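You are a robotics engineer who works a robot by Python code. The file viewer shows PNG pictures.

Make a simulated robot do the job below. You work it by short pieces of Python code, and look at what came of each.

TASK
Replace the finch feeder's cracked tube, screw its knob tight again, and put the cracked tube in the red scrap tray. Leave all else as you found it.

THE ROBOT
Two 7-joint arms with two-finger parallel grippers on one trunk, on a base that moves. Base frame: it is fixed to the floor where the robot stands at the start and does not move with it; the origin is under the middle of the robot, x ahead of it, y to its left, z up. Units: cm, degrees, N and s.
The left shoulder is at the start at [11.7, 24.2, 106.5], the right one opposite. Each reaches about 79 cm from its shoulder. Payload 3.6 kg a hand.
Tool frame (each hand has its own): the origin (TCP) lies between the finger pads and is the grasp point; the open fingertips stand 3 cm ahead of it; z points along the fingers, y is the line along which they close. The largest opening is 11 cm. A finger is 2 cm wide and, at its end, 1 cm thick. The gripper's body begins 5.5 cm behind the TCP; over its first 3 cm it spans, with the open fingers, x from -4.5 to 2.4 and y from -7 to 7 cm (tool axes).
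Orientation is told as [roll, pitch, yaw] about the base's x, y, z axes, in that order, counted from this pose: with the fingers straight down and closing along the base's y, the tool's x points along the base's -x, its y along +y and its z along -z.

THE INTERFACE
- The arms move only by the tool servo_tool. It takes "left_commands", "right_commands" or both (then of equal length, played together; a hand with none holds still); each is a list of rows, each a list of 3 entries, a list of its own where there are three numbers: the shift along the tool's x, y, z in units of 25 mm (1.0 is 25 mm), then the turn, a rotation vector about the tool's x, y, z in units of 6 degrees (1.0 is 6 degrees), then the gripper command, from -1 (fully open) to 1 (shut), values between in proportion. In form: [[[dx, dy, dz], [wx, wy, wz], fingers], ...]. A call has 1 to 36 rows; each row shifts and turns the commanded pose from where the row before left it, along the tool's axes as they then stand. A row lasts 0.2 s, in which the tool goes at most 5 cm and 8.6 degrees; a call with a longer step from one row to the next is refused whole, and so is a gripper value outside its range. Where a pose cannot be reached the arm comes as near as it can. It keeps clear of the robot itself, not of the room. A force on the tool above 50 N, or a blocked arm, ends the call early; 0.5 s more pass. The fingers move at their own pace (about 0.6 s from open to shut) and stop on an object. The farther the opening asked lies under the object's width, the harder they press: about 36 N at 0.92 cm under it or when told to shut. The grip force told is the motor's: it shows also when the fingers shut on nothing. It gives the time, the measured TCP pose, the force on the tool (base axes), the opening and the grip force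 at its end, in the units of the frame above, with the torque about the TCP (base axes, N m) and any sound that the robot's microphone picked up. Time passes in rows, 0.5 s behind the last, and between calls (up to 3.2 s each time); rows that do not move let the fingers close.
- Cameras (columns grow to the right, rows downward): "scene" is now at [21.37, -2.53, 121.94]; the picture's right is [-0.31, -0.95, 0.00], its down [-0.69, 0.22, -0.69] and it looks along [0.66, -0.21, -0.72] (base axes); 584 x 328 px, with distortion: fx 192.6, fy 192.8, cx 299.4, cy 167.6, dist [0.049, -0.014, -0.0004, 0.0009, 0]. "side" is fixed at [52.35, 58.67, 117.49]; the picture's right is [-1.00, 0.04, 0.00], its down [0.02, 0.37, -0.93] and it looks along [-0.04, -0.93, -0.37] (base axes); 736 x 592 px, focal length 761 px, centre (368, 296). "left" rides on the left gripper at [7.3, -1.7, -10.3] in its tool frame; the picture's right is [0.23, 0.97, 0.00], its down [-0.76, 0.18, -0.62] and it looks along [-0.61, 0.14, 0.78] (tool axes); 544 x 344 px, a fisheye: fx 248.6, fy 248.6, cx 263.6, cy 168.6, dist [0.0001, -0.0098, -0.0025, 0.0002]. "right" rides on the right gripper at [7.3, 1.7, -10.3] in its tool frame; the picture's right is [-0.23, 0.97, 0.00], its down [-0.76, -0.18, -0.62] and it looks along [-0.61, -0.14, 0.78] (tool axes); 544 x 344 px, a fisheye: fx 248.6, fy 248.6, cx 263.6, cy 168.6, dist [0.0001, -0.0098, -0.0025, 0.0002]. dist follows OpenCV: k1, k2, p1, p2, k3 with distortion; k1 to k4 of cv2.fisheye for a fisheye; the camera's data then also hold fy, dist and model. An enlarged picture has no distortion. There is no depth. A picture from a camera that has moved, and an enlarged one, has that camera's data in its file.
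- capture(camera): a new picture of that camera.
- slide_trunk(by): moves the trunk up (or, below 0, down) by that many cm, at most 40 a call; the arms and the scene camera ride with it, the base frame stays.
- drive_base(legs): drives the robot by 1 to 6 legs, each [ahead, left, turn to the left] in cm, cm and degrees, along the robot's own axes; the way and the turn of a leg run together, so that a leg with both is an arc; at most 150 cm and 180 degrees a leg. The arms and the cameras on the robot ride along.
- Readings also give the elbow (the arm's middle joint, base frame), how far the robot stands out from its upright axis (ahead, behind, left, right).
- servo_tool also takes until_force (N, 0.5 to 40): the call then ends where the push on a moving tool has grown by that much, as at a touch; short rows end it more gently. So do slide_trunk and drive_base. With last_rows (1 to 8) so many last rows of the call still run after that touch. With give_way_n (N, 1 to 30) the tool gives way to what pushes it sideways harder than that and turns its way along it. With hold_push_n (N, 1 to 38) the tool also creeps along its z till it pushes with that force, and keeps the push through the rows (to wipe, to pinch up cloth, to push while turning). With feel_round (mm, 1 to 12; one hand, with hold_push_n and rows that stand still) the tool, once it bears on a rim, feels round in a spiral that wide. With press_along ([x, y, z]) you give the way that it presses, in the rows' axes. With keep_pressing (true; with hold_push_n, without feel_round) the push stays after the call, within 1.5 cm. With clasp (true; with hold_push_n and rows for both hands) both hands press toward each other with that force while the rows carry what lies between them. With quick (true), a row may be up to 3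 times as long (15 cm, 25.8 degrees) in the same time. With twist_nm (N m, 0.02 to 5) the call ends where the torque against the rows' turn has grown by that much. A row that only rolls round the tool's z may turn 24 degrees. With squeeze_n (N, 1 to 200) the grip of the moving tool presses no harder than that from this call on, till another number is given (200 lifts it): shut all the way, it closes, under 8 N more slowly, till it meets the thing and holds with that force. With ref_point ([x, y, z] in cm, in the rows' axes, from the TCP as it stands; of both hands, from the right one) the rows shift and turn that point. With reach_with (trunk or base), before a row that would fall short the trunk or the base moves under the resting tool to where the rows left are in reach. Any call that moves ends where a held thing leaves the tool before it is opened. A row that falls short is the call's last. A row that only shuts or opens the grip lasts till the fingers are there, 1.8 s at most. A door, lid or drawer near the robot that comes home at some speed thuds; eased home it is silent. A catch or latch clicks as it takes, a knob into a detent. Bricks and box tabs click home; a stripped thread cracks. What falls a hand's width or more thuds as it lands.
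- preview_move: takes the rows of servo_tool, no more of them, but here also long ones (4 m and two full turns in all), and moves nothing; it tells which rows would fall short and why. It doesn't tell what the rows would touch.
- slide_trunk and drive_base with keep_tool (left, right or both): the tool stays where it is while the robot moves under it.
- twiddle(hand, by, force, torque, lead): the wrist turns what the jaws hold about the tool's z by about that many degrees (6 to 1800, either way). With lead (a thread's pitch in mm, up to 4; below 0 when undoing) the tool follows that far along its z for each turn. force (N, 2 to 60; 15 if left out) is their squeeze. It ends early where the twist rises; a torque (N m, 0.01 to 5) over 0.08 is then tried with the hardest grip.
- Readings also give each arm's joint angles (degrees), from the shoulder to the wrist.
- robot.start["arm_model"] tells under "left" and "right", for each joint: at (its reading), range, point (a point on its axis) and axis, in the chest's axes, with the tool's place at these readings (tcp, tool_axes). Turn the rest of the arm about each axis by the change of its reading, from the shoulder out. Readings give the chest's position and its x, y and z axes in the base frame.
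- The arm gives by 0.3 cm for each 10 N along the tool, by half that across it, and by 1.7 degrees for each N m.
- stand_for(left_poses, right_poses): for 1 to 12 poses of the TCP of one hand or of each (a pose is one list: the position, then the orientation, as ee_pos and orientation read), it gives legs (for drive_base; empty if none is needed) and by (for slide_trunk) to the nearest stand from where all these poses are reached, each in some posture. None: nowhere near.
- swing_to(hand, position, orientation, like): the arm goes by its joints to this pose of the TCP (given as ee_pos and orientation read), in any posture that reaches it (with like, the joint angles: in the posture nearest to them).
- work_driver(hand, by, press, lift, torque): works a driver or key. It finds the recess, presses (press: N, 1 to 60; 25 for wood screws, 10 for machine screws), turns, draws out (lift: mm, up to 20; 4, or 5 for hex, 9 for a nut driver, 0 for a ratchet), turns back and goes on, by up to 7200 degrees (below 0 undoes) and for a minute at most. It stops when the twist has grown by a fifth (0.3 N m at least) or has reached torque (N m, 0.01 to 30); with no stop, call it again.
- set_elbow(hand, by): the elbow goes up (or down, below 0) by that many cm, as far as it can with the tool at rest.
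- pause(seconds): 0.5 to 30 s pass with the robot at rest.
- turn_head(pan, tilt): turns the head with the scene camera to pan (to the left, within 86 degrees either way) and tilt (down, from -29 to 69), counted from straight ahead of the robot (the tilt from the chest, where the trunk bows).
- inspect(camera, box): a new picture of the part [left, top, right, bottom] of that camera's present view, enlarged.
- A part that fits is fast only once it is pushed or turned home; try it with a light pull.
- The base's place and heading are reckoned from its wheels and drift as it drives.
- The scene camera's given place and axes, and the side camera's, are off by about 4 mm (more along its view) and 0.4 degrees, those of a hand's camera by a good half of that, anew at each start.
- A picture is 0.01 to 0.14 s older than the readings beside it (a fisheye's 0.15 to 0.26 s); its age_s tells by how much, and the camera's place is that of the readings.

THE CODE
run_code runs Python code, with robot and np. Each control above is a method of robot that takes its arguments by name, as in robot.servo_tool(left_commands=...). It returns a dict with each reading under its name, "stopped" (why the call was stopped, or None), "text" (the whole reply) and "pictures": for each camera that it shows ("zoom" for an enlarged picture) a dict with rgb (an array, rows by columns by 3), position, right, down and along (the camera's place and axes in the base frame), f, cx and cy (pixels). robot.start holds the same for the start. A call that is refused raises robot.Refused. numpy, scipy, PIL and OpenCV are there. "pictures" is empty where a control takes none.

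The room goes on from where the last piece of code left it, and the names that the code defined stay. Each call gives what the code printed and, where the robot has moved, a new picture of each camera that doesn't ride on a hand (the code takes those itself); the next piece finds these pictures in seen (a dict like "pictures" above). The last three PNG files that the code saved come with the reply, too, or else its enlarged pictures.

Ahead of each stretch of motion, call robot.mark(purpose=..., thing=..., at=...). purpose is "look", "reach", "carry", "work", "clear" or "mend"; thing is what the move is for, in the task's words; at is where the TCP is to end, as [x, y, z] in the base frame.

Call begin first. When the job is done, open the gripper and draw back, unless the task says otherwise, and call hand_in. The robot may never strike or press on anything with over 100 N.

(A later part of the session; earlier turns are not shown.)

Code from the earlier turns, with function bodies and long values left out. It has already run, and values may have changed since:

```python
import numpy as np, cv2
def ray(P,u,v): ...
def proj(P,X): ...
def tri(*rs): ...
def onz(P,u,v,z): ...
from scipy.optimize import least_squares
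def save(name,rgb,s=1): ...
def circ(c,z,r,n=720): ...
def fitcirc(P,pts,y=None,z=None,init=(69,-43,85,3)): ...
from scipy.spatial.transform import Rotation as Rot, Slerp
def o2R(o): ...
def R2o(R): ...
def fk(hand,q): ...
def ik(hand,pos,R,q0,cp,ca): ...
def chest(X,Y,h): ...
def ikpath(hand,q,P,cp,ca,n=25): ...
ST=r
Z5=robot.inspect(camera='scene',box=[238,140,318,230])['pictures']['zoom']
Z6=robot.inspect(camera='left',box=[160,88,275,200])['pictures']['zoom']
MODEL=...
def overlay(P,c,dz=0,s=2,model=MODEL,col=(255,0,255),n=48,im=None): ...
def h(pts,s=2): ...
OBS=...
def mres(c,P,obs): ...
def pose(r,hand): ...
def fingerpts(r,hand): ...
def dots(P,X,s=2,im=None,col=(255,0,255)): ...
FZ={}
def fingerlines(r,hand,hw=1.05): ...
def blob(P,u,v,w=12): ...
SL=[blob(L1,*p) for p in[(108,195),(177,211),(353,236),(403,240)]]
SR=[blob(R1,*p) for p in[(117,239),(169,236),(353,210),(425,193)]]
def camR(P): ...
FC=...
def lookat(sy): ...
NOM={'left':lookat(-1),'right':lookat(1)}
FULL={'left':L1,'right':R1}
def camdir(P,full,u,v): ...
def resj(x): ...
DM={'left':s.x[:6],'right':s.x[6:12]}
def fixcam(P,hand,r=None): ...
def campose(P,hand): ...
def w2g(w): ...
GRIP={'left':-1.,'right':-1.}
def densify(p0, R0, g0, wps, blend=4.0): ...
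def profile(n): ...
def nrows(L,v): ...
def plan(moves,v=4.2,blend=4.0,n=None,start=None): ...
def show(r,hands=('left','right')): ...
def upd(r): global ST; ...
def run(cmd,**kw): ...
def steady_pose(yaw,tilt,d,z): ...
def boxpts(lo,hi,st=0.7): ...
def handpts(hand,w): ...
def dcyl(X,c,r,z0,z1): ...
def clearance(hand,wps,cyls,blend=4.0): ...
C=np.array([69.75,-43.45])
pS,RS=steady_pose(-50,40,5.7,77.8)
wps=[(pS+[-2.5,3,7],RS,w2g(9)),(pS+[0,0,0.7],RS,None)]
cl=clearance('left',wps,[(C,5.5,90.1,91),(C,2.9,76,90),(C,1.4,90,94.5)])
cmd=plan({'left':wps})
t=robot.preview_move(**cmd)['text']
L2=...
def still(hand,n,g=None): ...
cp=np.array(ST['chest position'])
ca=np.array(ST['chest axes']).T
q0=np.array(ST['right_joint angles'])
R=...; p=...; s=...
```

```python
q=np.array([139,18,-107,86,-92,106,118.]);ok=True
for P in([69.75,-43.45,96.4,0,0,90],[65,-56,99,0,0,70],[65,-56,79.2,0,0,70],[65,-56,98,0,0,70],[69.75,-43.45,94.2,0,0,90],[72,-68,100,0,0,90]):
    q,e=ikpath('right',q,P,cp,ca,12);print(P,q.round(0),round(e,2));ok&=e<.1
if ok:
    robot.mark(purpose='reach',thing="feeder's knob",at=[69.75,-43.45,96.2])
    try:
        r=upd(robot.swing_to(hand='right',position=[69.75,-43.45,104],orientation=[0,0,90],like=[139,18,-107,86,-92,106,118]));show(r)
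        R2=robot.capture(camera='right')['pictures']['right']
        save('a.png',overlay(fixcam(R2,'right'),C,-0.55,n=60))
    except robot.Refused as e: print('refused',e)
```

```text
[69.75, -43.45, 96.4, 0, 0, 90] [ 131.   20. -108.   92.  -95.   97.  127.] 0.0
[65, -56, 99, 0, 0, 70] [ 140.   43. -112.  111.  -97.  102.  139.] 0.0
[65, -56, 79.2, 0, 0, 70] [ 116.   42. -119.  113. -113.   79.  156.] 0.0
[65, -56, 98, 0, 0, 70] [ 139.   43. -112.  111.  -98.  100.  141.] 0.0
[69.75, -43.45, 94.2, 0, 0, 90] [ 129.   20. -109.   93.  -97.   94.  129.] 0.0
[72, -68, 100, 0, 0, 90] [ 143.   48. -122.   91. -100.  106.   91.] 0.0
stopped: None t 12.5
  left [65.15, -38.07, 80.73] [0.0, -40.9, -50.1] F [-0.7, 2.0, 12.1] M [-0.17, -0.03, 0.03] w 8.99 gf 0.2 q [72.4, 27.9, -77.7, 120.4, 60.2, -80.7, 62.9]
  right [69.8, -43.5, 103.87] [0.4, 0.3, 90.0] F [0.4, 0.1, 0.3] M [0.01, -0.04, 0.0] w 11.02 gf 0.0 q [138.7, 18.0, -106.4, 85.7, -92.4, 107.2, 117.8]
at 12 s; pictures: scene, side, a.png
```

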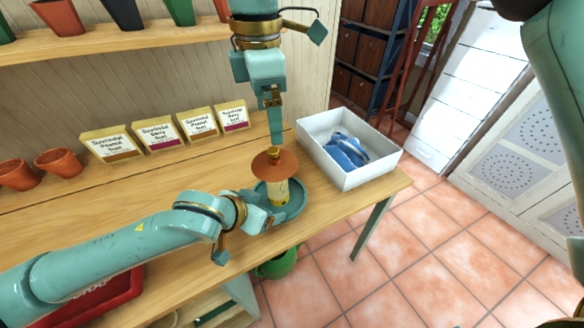

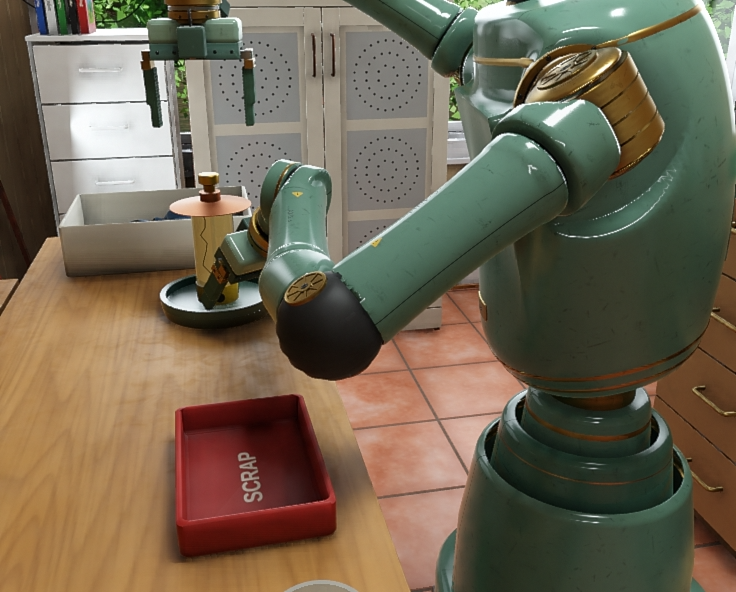

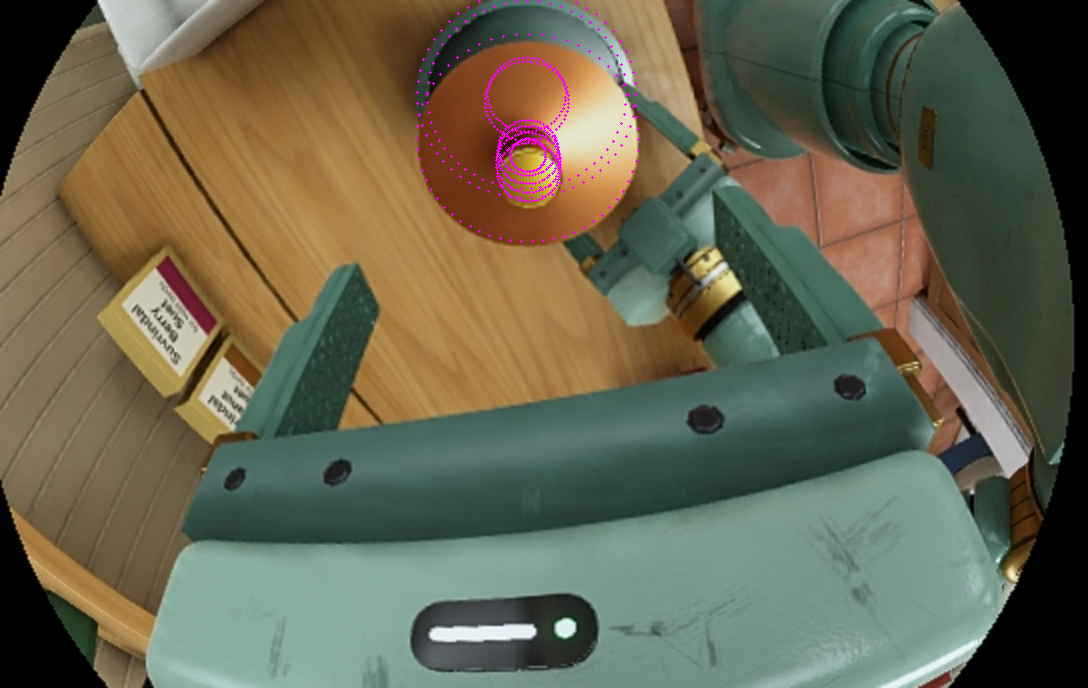

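```python
from scipy.ndimage import map_coordinates, gaussian_filter
def zoom(cam,box):
    P=robot.inspect(camera=cam,box=[int(b) for b in box])['pictures']['zoom']
    return fixcam(P,cam) if cam in('left','right') else P
def edgepts(P,c,z,r,rng=0.45,n=90,ang=(0,360)):
    im=gaussian_filter(P['rgb'].astype(float),(1,1,0));out=[]
    for t in np.radians(np.linspace(*ang,n,endpoint=False)):
        rr=np.linspace(r-rng,r+rng,81);X=np.stack([c[0]+rr*np.cos(t),c[1]+rr*np.sin(t),np.full(81,z)],1);uv=proj(P,X)
        if uv.min()<2 or uv[:,0].max()>im.shape[1]-3 or uv[:,1].max()>im.shape[0]-3: continue
        v=np.stack([map_coordinates(im[...,k],[uv[:,1],uv[:,0]],order=1) for k in range(3)],1);g=np.linalg.norm(np.gradient(v,axis=0),axis=1);g=np.convolve(g,np.ones(5)/5,'same');out.append(uv[g.argmax()])
    return np.array(out)
def fitedge(P,c,z,r,**kw):
    E=edgepts(P,c,z,r,**kw);X=np.array([onz(P,u,v,z)[:2] for u,v in E])
    s=least_squares(lambda p:np.hypot(*(X-p[:2]).T)-p[2],[c[0],c[1],r],loss='cauchy',f_scale=0.03);return s.x,round(float(np.mean(np.abs(s.fun)<0.05)),2)
Z9=zoom('right',[200,0,330,130]);print(campose(R2,'right')[0],R2o(campose(R2,'right')[1]))
print('roof',fitedge(Z9,(69.75,-43.2),90.1,5.49),'knob',fitedge(Z9,(69.75,-43.2),94.3,1.38,rng=.2,ang=(0,180)))
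print('scene roof',fitedge(Z5,C,90.1,5.49),'left roof',fitedge(fixcam(Z6,'left',robot.start),C,90.1,5.49))
save('a.png',overlay(Z9,(69.75,-43.2),-0.55,model=MODEL[:6]))
Z10=zoom('scene',[235,100,315,190]);save('b.png',overlay(Z10,C,-0.55,model=MODEL[:6],im=dots(Z10,fingerpts(ST,'right'))))
Z11=zoom('side',[135,95,275,225]);save('c.png',overlay(Z11,C,-0.55,model=MODEL[:6],im=dots(Z11,fingerpts(ST,'right'))))
```

```text
[ 69.63 -43.17 103.91] [ 0.38  0.17 90.  ]
roof (array([ 69.78, -43.06,   5.48]), 0.98) knob (array([ 69.75, -42.96,   1.21]), 0.94)
scene roof (array([ 69.88, -43.46,   5.5 ]), 0.84) left roof (array([ 69.78, -43.45,   5.48]), 0.79)
at 12 s; pictures: a.png, b.png, c.png
```

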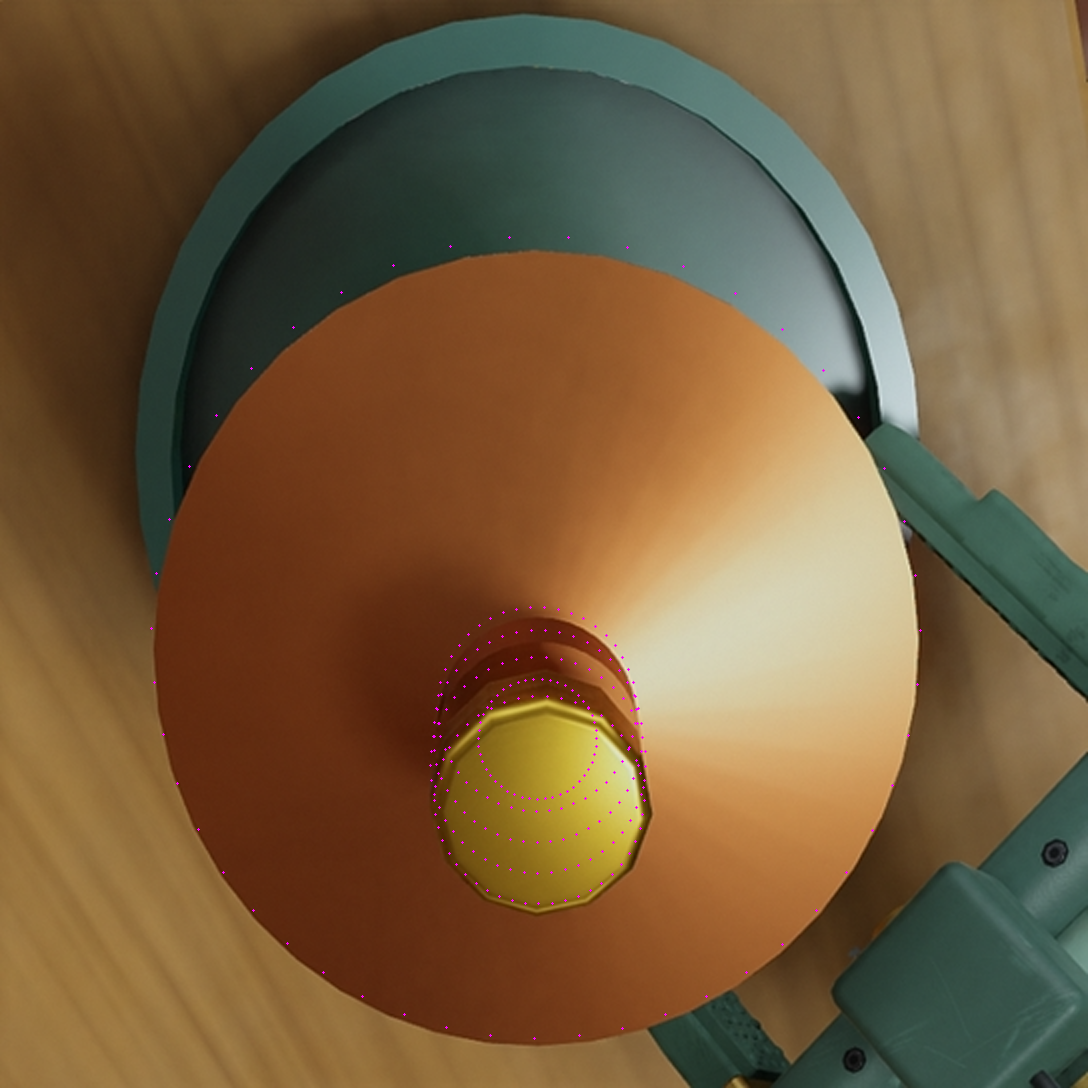

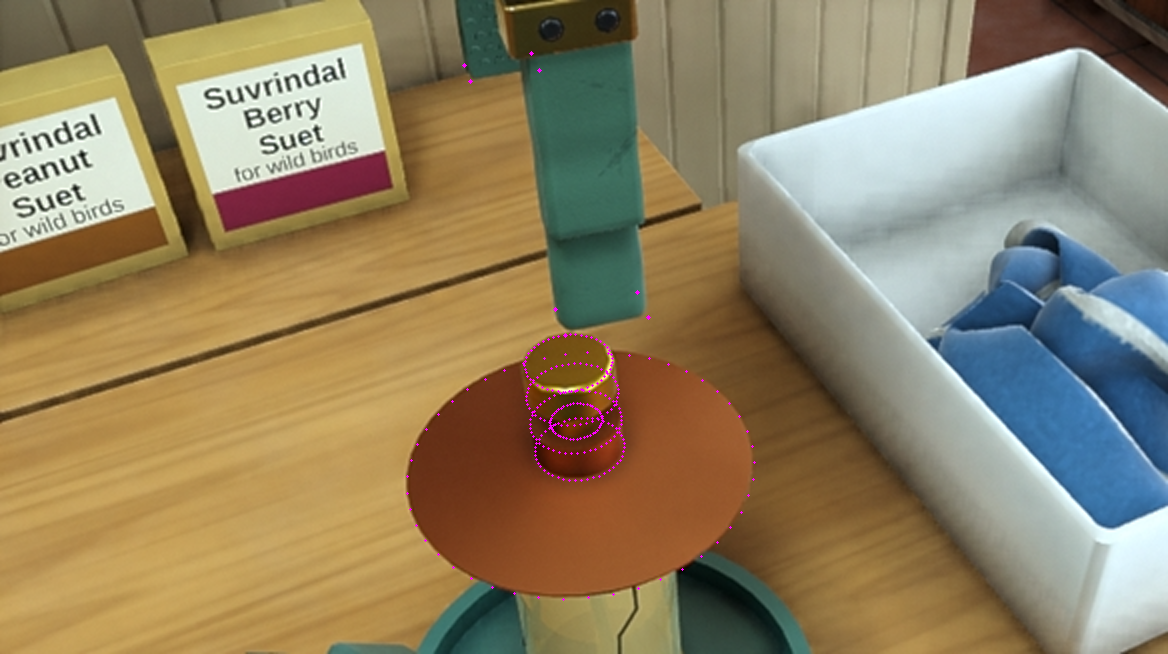

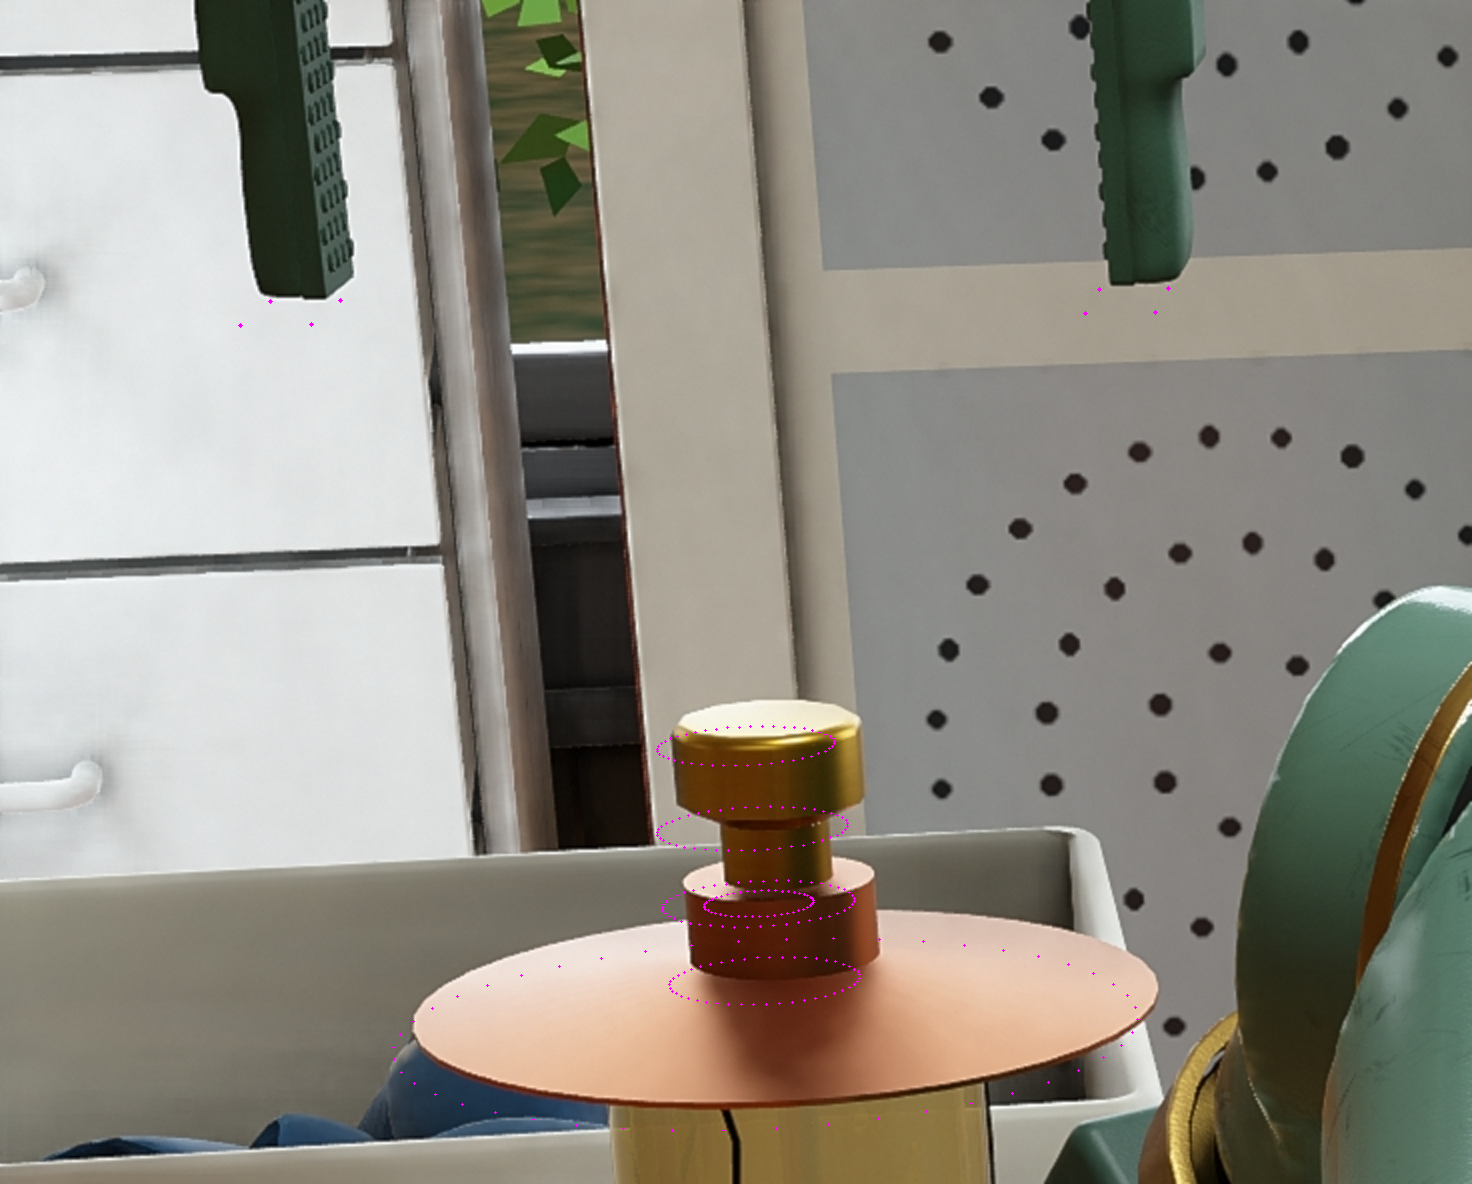

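```python
c_=robot.capture(camera='right');print(c_['taken'],c_['text'],campose(c_['pictures']['right'],'right')[0])
C=np.array([69.8,-43.43])
r=run(plan({'right':[([C[0],C[1],96.0],[0,0,90],w2g(4.0))]},v=3))
R3=robot.capture(camera='right')['pictures']['right'];print(campose(R3,'right')[0],R2o(campose(R3,'right')[1]))
Za=zoom('right',[190,50,340,200]);Zb=zoom('scene',[250,125,300,175]);Zc=zoom('side',[170,150,250,220])
print('roof',fitedge(zoom('right',[140,0,390,210]),C,90.1,5.49,ang=(180,360)))
save('a.png',Za['rgb'],1.5);save('b.png',Zb['rgb'],1.5);save('c.png',Zc['rgb'])
```

```text
taken [ 69.63 -43.17 103.91]
stopped: None t 13.8
  right [70.05, -43.37, 96.02] [-0.3, -0.4, 90.0] F [-0.3, 0.1, 0.4] M [0.05, 0.01, 0.01] w 3.97 gf 0.1 q [130.1, 19.8, -107.3, 92.2, -96.7, 97.0, 127.1]
  | right joints allow a turn about the tool's z of: [40.0, -300.0]
[ 70.   -43.21  96.03] [-0.32 -0.3  89.88]
roof (array([ 69.81, -43.25,   5.44]), 0.96)
at 14 s; pictures: scene, side, a.png, b.png, c.png
```

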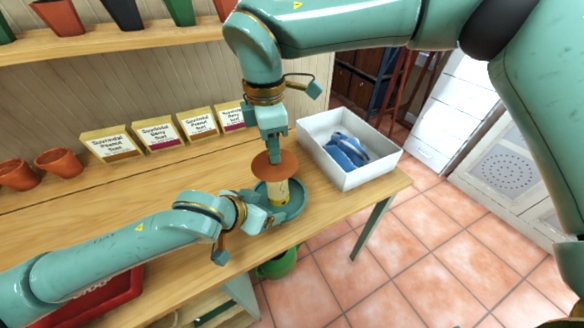

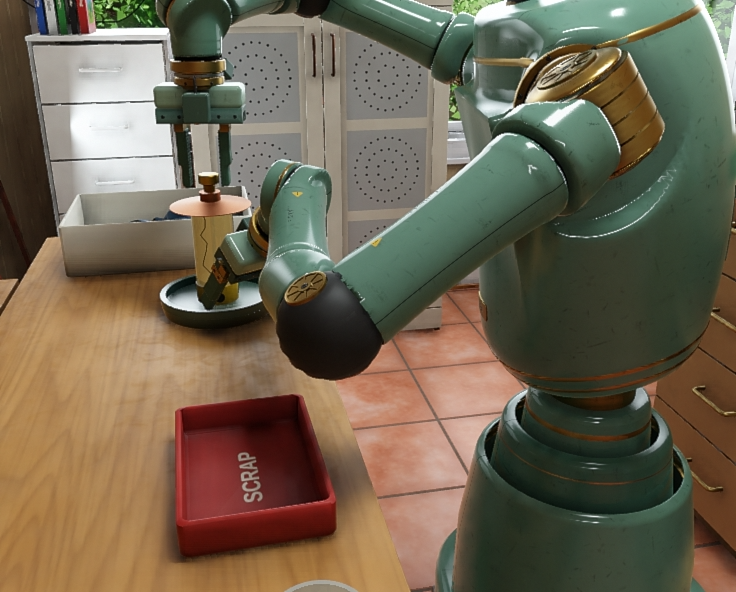

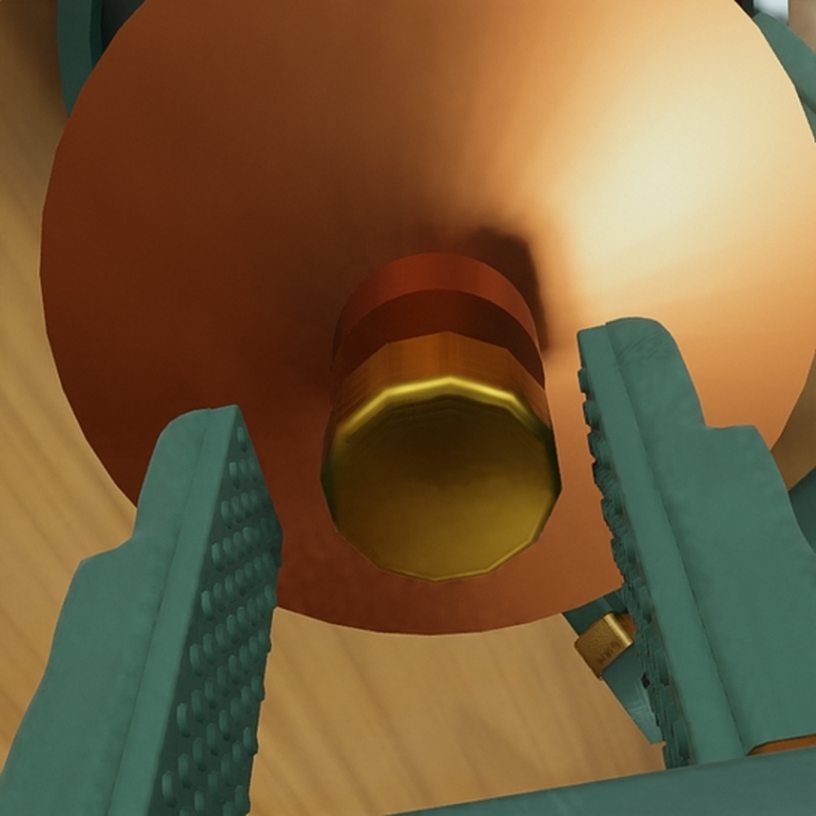

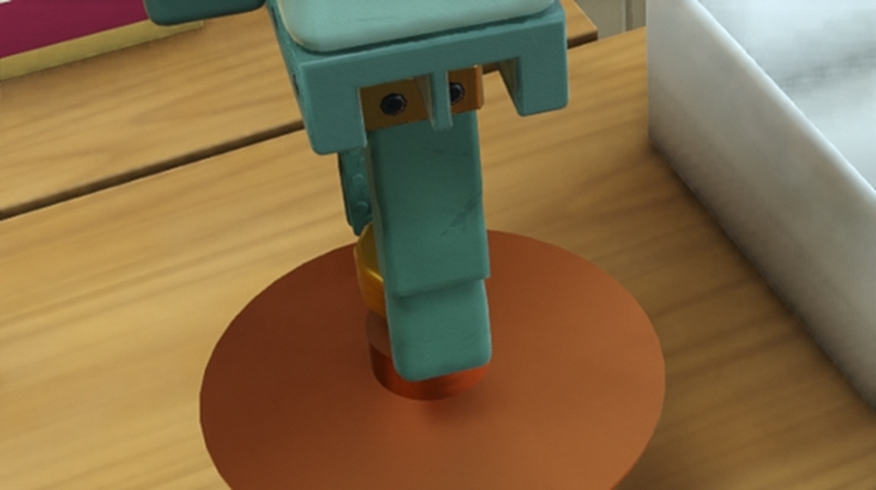

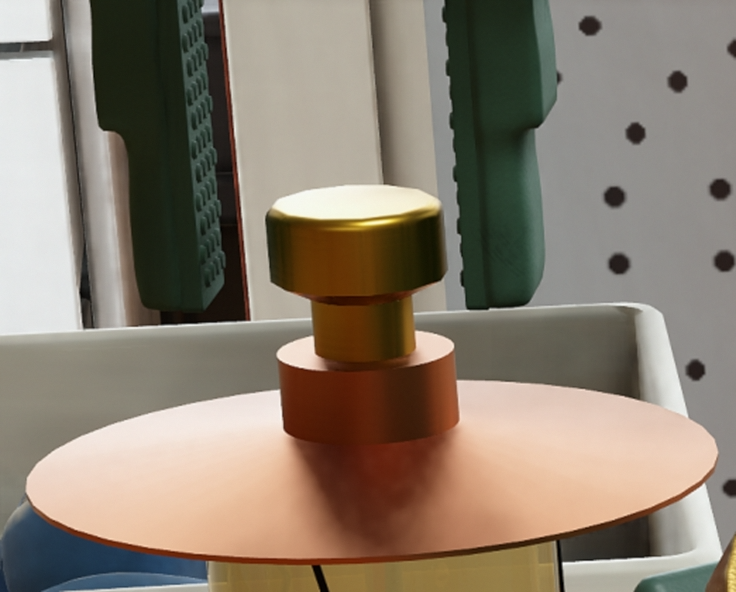

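```python
robot.mark(purpose='work',thing="feeder's knob, unscrew it",at=[69.8,-43.4,96.0])
cmd=plan({'right':[([69.81,-43.38,96.02],[0,0,90],w2g(3.3))]},n=2)
cmd['right_commands']+=[[[0,0,0],[0,0,0],1.0]]*2
r=run(cmd,squeeze_n=36)
r=run({'right_commands':[[[0,0,0],[0,0,-0.6],1.0]]*2},twist_nm=0.8)
Zc=zoom('side',[150,150,290,330]);save('c.png',Zc['rgb'])
L3=robot.capture(camera='left')['pictures']['left'];save('b.png',np.vstack([L2['rgb'],L3['rgb']]),1.5);show(r,['left'])
```

```text
stopped: None t 15.0
  right [69.77, -43.36, 95.95] [-0.2, 0.2, 90.0] F [2.4, -1.6, 0.1] M [-0.01, 0.0, 0.03] w 2.61 gf 35.6 q [130.4, 19.8, -107.4, 92.7, -96.8, 97.3, 127.3]
  | right joints allow a turn about the tool's z of: [40.0, -300.0]
stopped: None t 15.7
  right [69.77, -43.37, 95.95] [-0.2, 0.2, 96.5] F [3.6, -0.5, -0.1] M [-0.01, 0.03, -0.22] w 2.61 gf 35.7 q [130.5, 19.8, -107.6, 92.8, -96.7, 97.2, 120.9]
  | right joints allow a turn about the tool's z of: [50.0, -290.0]
stopped: None t 15.7
  left [65.15, -38.08, 80.73] [0.0, -40.8, -50.1] F [-1.4, 0.7, 14.2] M [-0.19, 0.01, 0.01] w 8.99 gf 0.1 q [72.4, 27.9, -77.7, 120.5, 60.3, -80.7, 62.9]
  | right joints allow a turn about the tool's z of: [50.0, -290.0]
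at 16 s; pictures: scene, side, c.png, b.png
```

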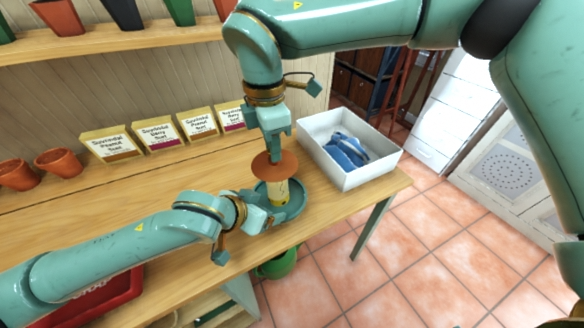

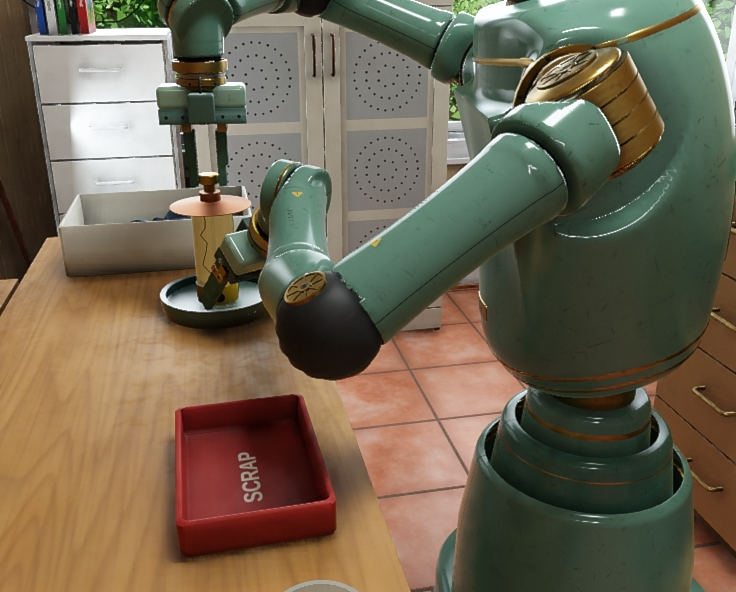

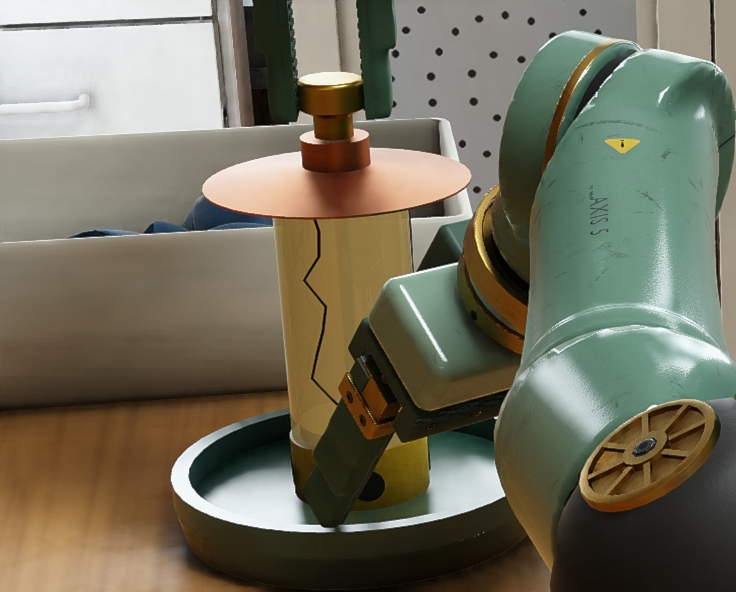

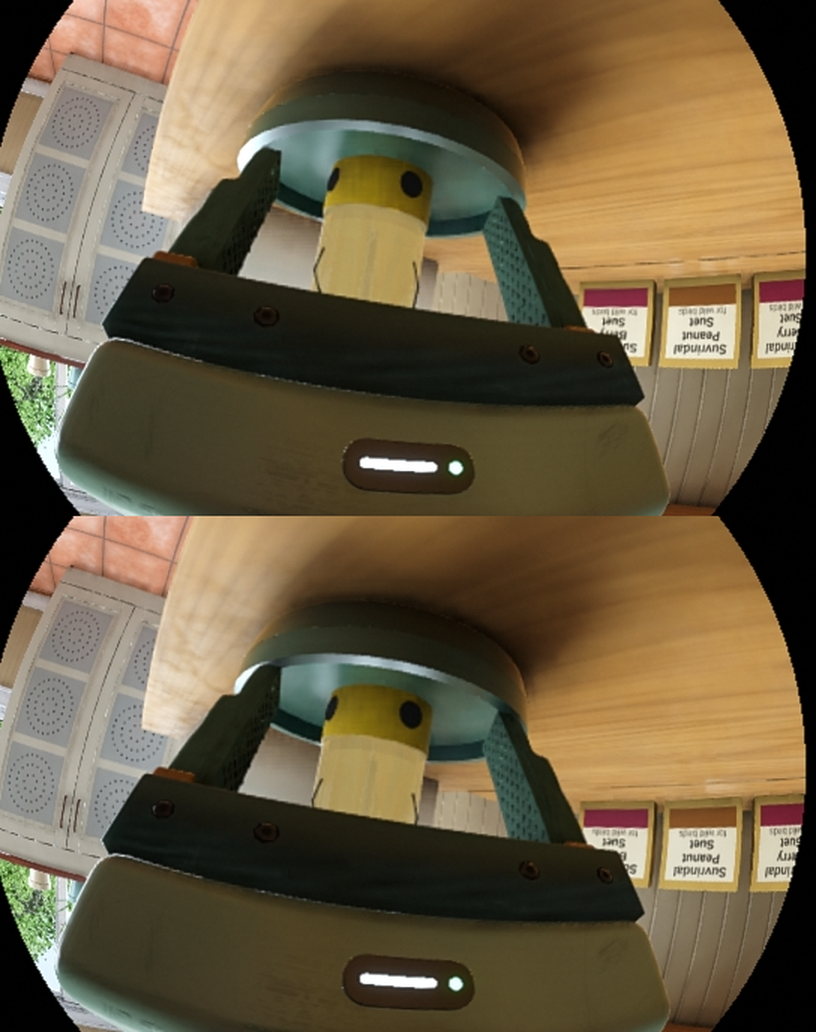

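```python
K0=zoom('side',[170,150,250,220]);H0=zoom('right',[190,50,340,200])
rows=[[[0,0,-0.07/2.5*a/180],[0,0,-a/6],1.0] for a in(8,16,23,23,23,23,23,23,18)]
r=run({'right_commands':rows},twist_nm=0.7)
K1=zoom('side',[170,150,250,220]);H1=zoom('right',[190,50,340,200])
save('a.png',np.hstack([K0['rgb'],K1['rgb']]));save('b.png',np.hstack([H0['rgb'],H1['rgb']]));show(r,['left'])
```

```text
stopped: None t 18.0
  right [69.65, -43.25, 96.12] [0.1, 0.1, -82.9] F [4.7, 1.8, 0.1] M [0.0, 0.02, -0.02] w 2.61 gf 36.2 q [132.4, 19.3, -109.9, 92.8, -93.6, 94.7, -59.5]
  | right joints allow a turn about the tool's z of: [230.0, -110.0]
stopped: None t 18.0
  left [65.15, -38.08, 80.73] [-0.1, -40.8, -50.1] F [-1.3, 0.7, 14.4] M [-0.18, 0.04, -0.05] w 8.99 gf 0.1 q [72.4, 27.9, -77.7, 120.5, 60.3, -80.7, 62.8]
  | right joints allow a turn about the tool's z of: [230.0, -110.0]
at 18 s; pictures: scene, side, a.png, b.png
```

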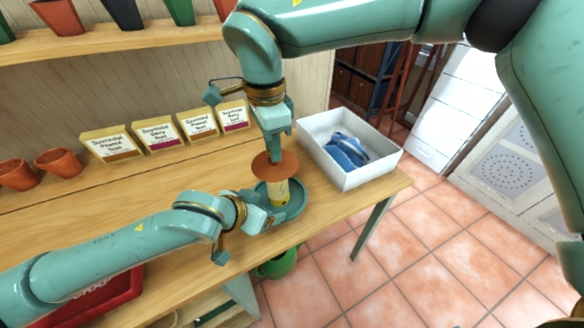

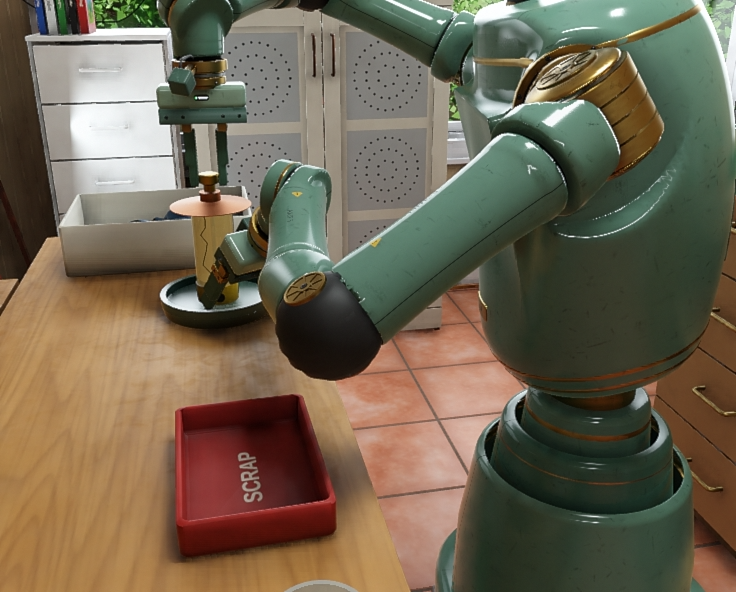

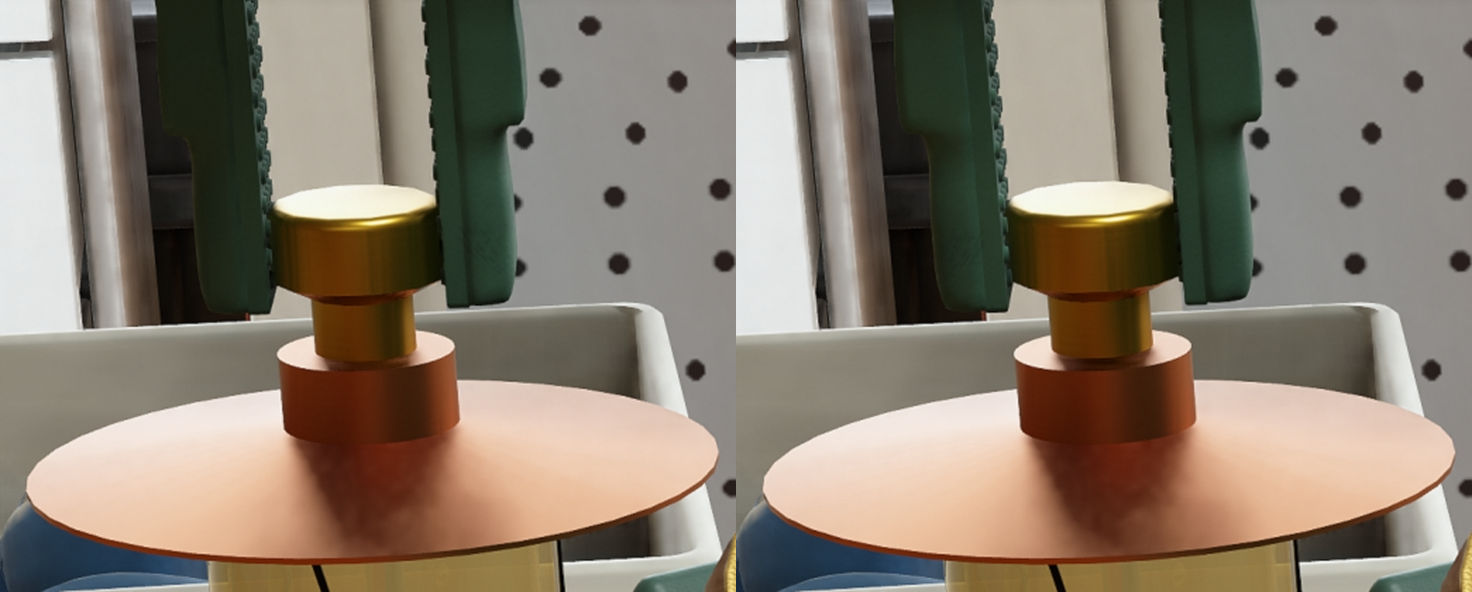

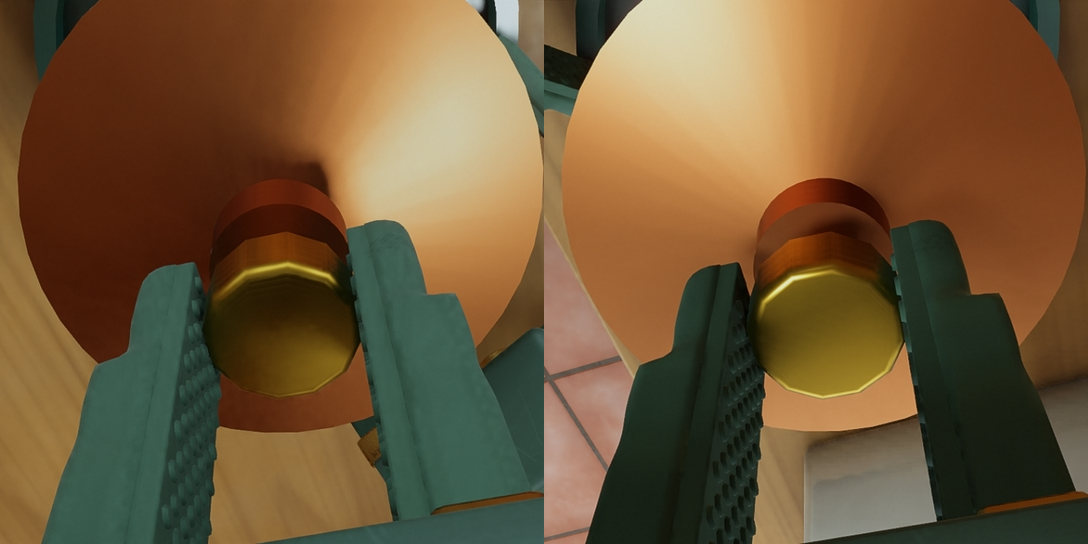

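```python
r=upd(robot.twiddle(hand='right',by=-1800,force=15,lead=-1.0));show(r)
K2=zoom('side',[170,150,250,220]);H2=zoom('right',[190,50,340,200])
save('a.png',np.hstack([K1['rgb'],K2['rgb']]));save('b.png',np.hstack([H1['rgb'],H2['rgb']]))
```

```text
stopped: it has come off its thread and is still held t 67.6
  left [65.16, -38.09, 80.73] [-0.1, -40.8, -50.1] F [0.0, 0.4, 13.4] M [-0.2, -0.05, 0.0] w 8.99 gf 0.1 q [72.4, 27.9, -77.7, 120.4, 60.2, -80.6, 62.8]
  right [69.77, -43.5, 96.94] [0.7, -0.1, 7.6] F [-0.2, -0.8, -0.1] M [0.0, 0.0, 0.02] w 2.65 gf 13.4 q [131.4, 20.2, -107.2, 92.5, -95.7, 97.5, -150.9]
  | fingers rolled: -1350.0
  | strokes: 9
  | stopped: it has come off its thread and is still held
at 68 s; pictures: scene, side, a.png, b.png
```

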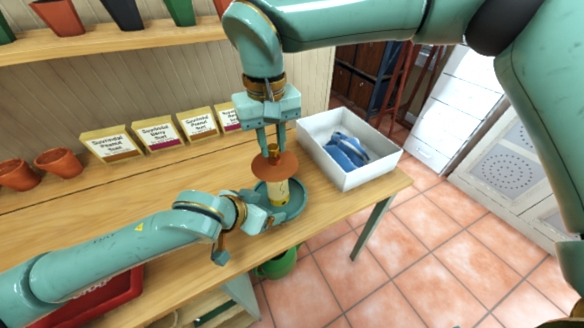

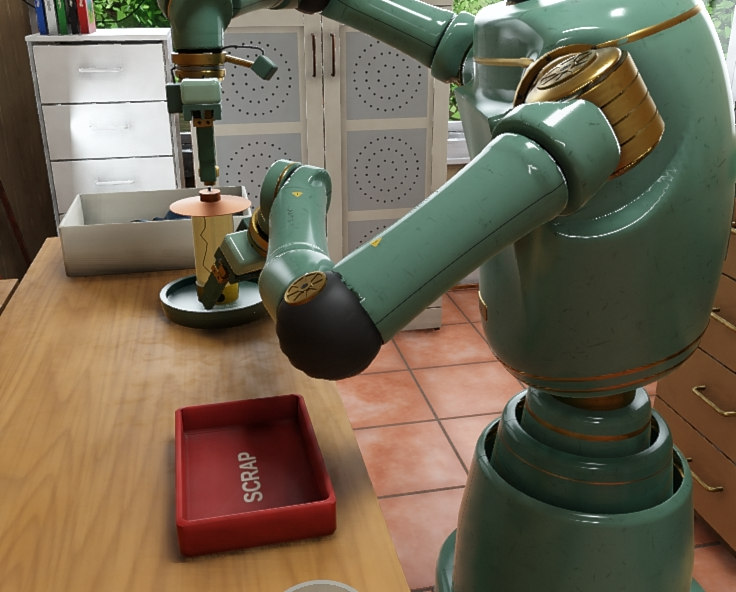

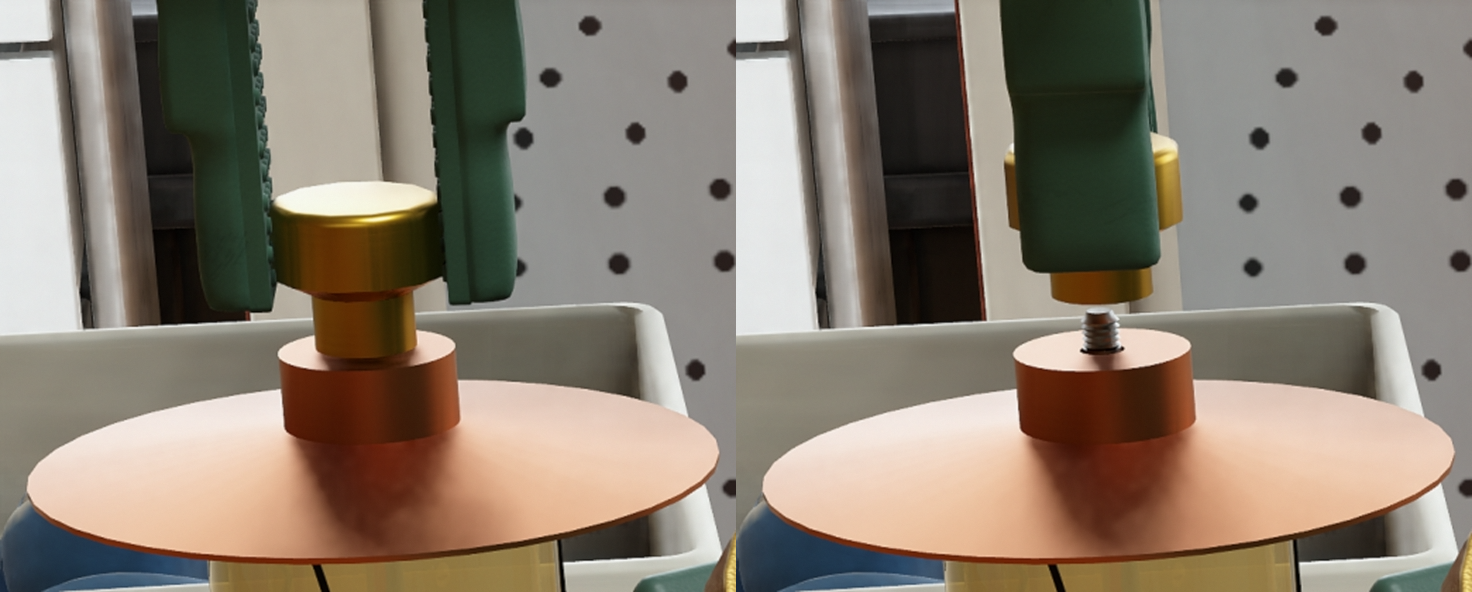

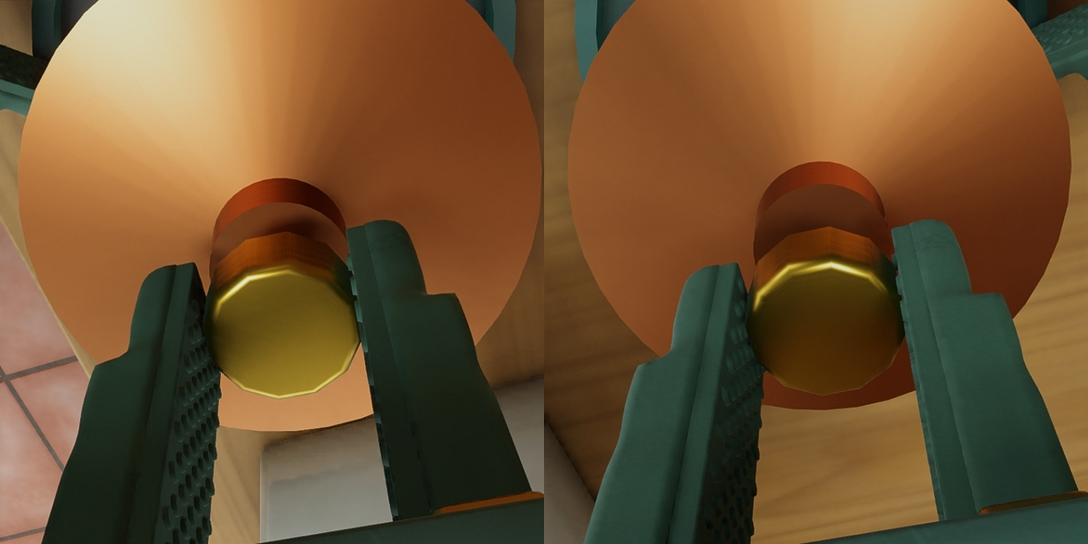

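```python
GRIP['right']=1.0
print('box foot',onz(Z5,1055/2,382/2,75.0),'top',onz(Z5,1082/2,250/2,83.55),onz(Z10,742/2,148/2,83.55),'edge',onz(Z5,885/2,645/2,75),onz(Z5,1168/2,503/2,75))
def handpts(hand,w):
    sy=-1 if hand=='left' else 1
    return np.vstack([boxpts([-2.7,-6.4,-11],[2.7,6.4,-5.5]),boxpts([-4.6,-2.2,-11],[0,2.2,-5.8]),boxpts([-1.5,-w/2-2.4,-6],[1.5,w/2+2.4,-4.2]),boxpts([-4,-4,-24],[4,4,-11]),boxpts([6,sy*1.7-2.3,-14.5],[11,sy*1.7+2.3,-8.5])]),np.vstack([boxpts([-1.1,w/2,-5.5],[1.1,w/2+1.3,3]),boxpts([-1.1,-w/2-1.3,-5.5],[1.1,-w/2,3])])
KS=np.array([63.7,-54.6])
wps=[([69.5,-44,100],[0,0,9],None),([KS[0],KS[1],99],[0,0,15],None),([KS[0],KS[1],79.5],[0,0,23],None)]
print(clearance('right',wps,[(C,5.5,90.1,90.6),(C,7.95,75,77.8)]))
cmd=plan({'right':wps},v=3.5);print(len(cmd['right_commands']),robot.preview_move(**cmd)['text'])
X=np.vstack(handpts('right',4.2))@o2R([0,0,23]).T+[KS[0],KS[1],78.9]
Zs=zoom('scene',[260,140,380,230]);save('a.png',dots(Zs,X[X[:,2]<85],im=overlay(Zs,KS,model=[(75,.8)])))
print(X[X[:,2]<85][:,1].min())
```

```text
box foot [ 66.63 -62.17  75.  ] top [ 66.44 -61.62  83.55] [ 95.17 -57.06  83.55] edge [ 58.25 -51.13  75.  ] [ 60.14 -63.61  75.  ]
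[1.64 3.11]
13 every row is in reach
-61.54620510901666
at 68 s; pictures: scene, side, a.png
```

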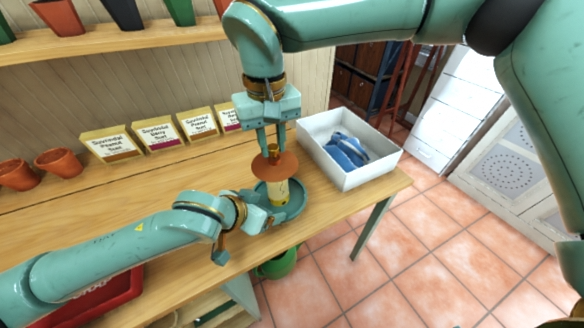

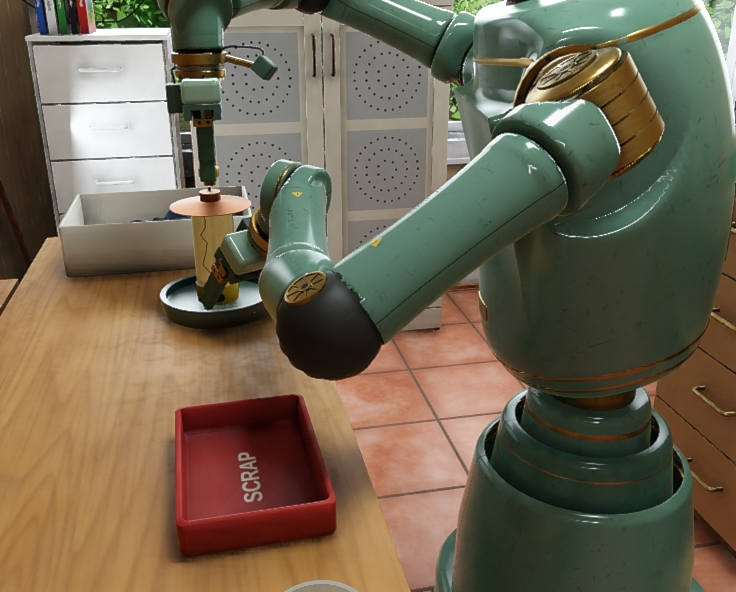

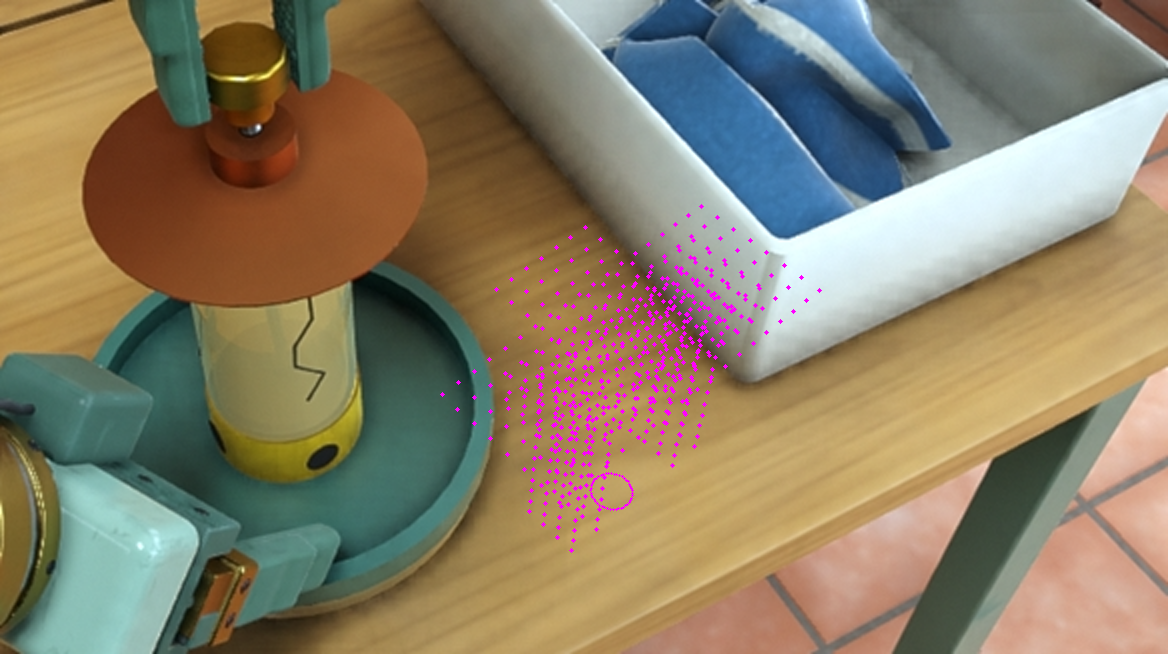

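```python
KS=np.array([63.8,-55.2])
wps=[([69.5,-44,100],[0,0,9],None),([KS[0],KS[1],99],[0,0,15],None),([KS[0],KS[1],79.5],[0,0,23],None)]
robot.mark(purpose='carry',thing="feeder's knob, set it on the bench",at=[KS[0],KS[1],78.9])
r=run(plan({'right':wps},v=3.5),squeeze_n=15)
if r['stopped'] is None:
    r=run({'right_commands':[[[0,0,0.15/2.5],[0,0,0],1.0]]*6},until_force=2.5)
H3=zoom('right',[190,50,340,200]);Zs=zoom('scene',[260,140,380,230])
save('a.png',np.hstack([H2['rgb'],H3['rgb']]));save('b.png',Zs['rgb'],2)
```

```text
stopped: None t 70.8
  right [63.77, -55.24, 79.47] [-0.3, 0.0, 23.1] F [0.2, -0.5, -1.1] M [0.0, 0.01, 0.0] w 2.65 gf 13.9 q [116.6, 41.5, -119.0, 115.7, -114.5, 79.4, -153.6]
  | right joints allow a turn about the tool's z of: [360.0, -20.0]
stopped: stopped in row 6 (right hand): the force on the tool changed by as much as was asked; the commanded pose now lies on the row's line, as far along as the tool got t 72.6
  right [63.81, -55.2, 78.7] [-0.4, 0.0, 23.1] F [1.2, -0.8, -0.3] M [0.02, 0.0, -0.01] w 2.65 gf 13.8 q [115.8, 41.2, -119.3, 115.3, -115.2, 78.7, -153.1]
  | right joints allow a turn about the tool's z of: [360.0, -20.0]
  | stopped in row 6 (right hand): the force on the tool changed by as much as was asked; the commanded pose now lies on the row's line, as far along as the tool got
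at 73 s; pictures: scene, side, a.png, b.png
```

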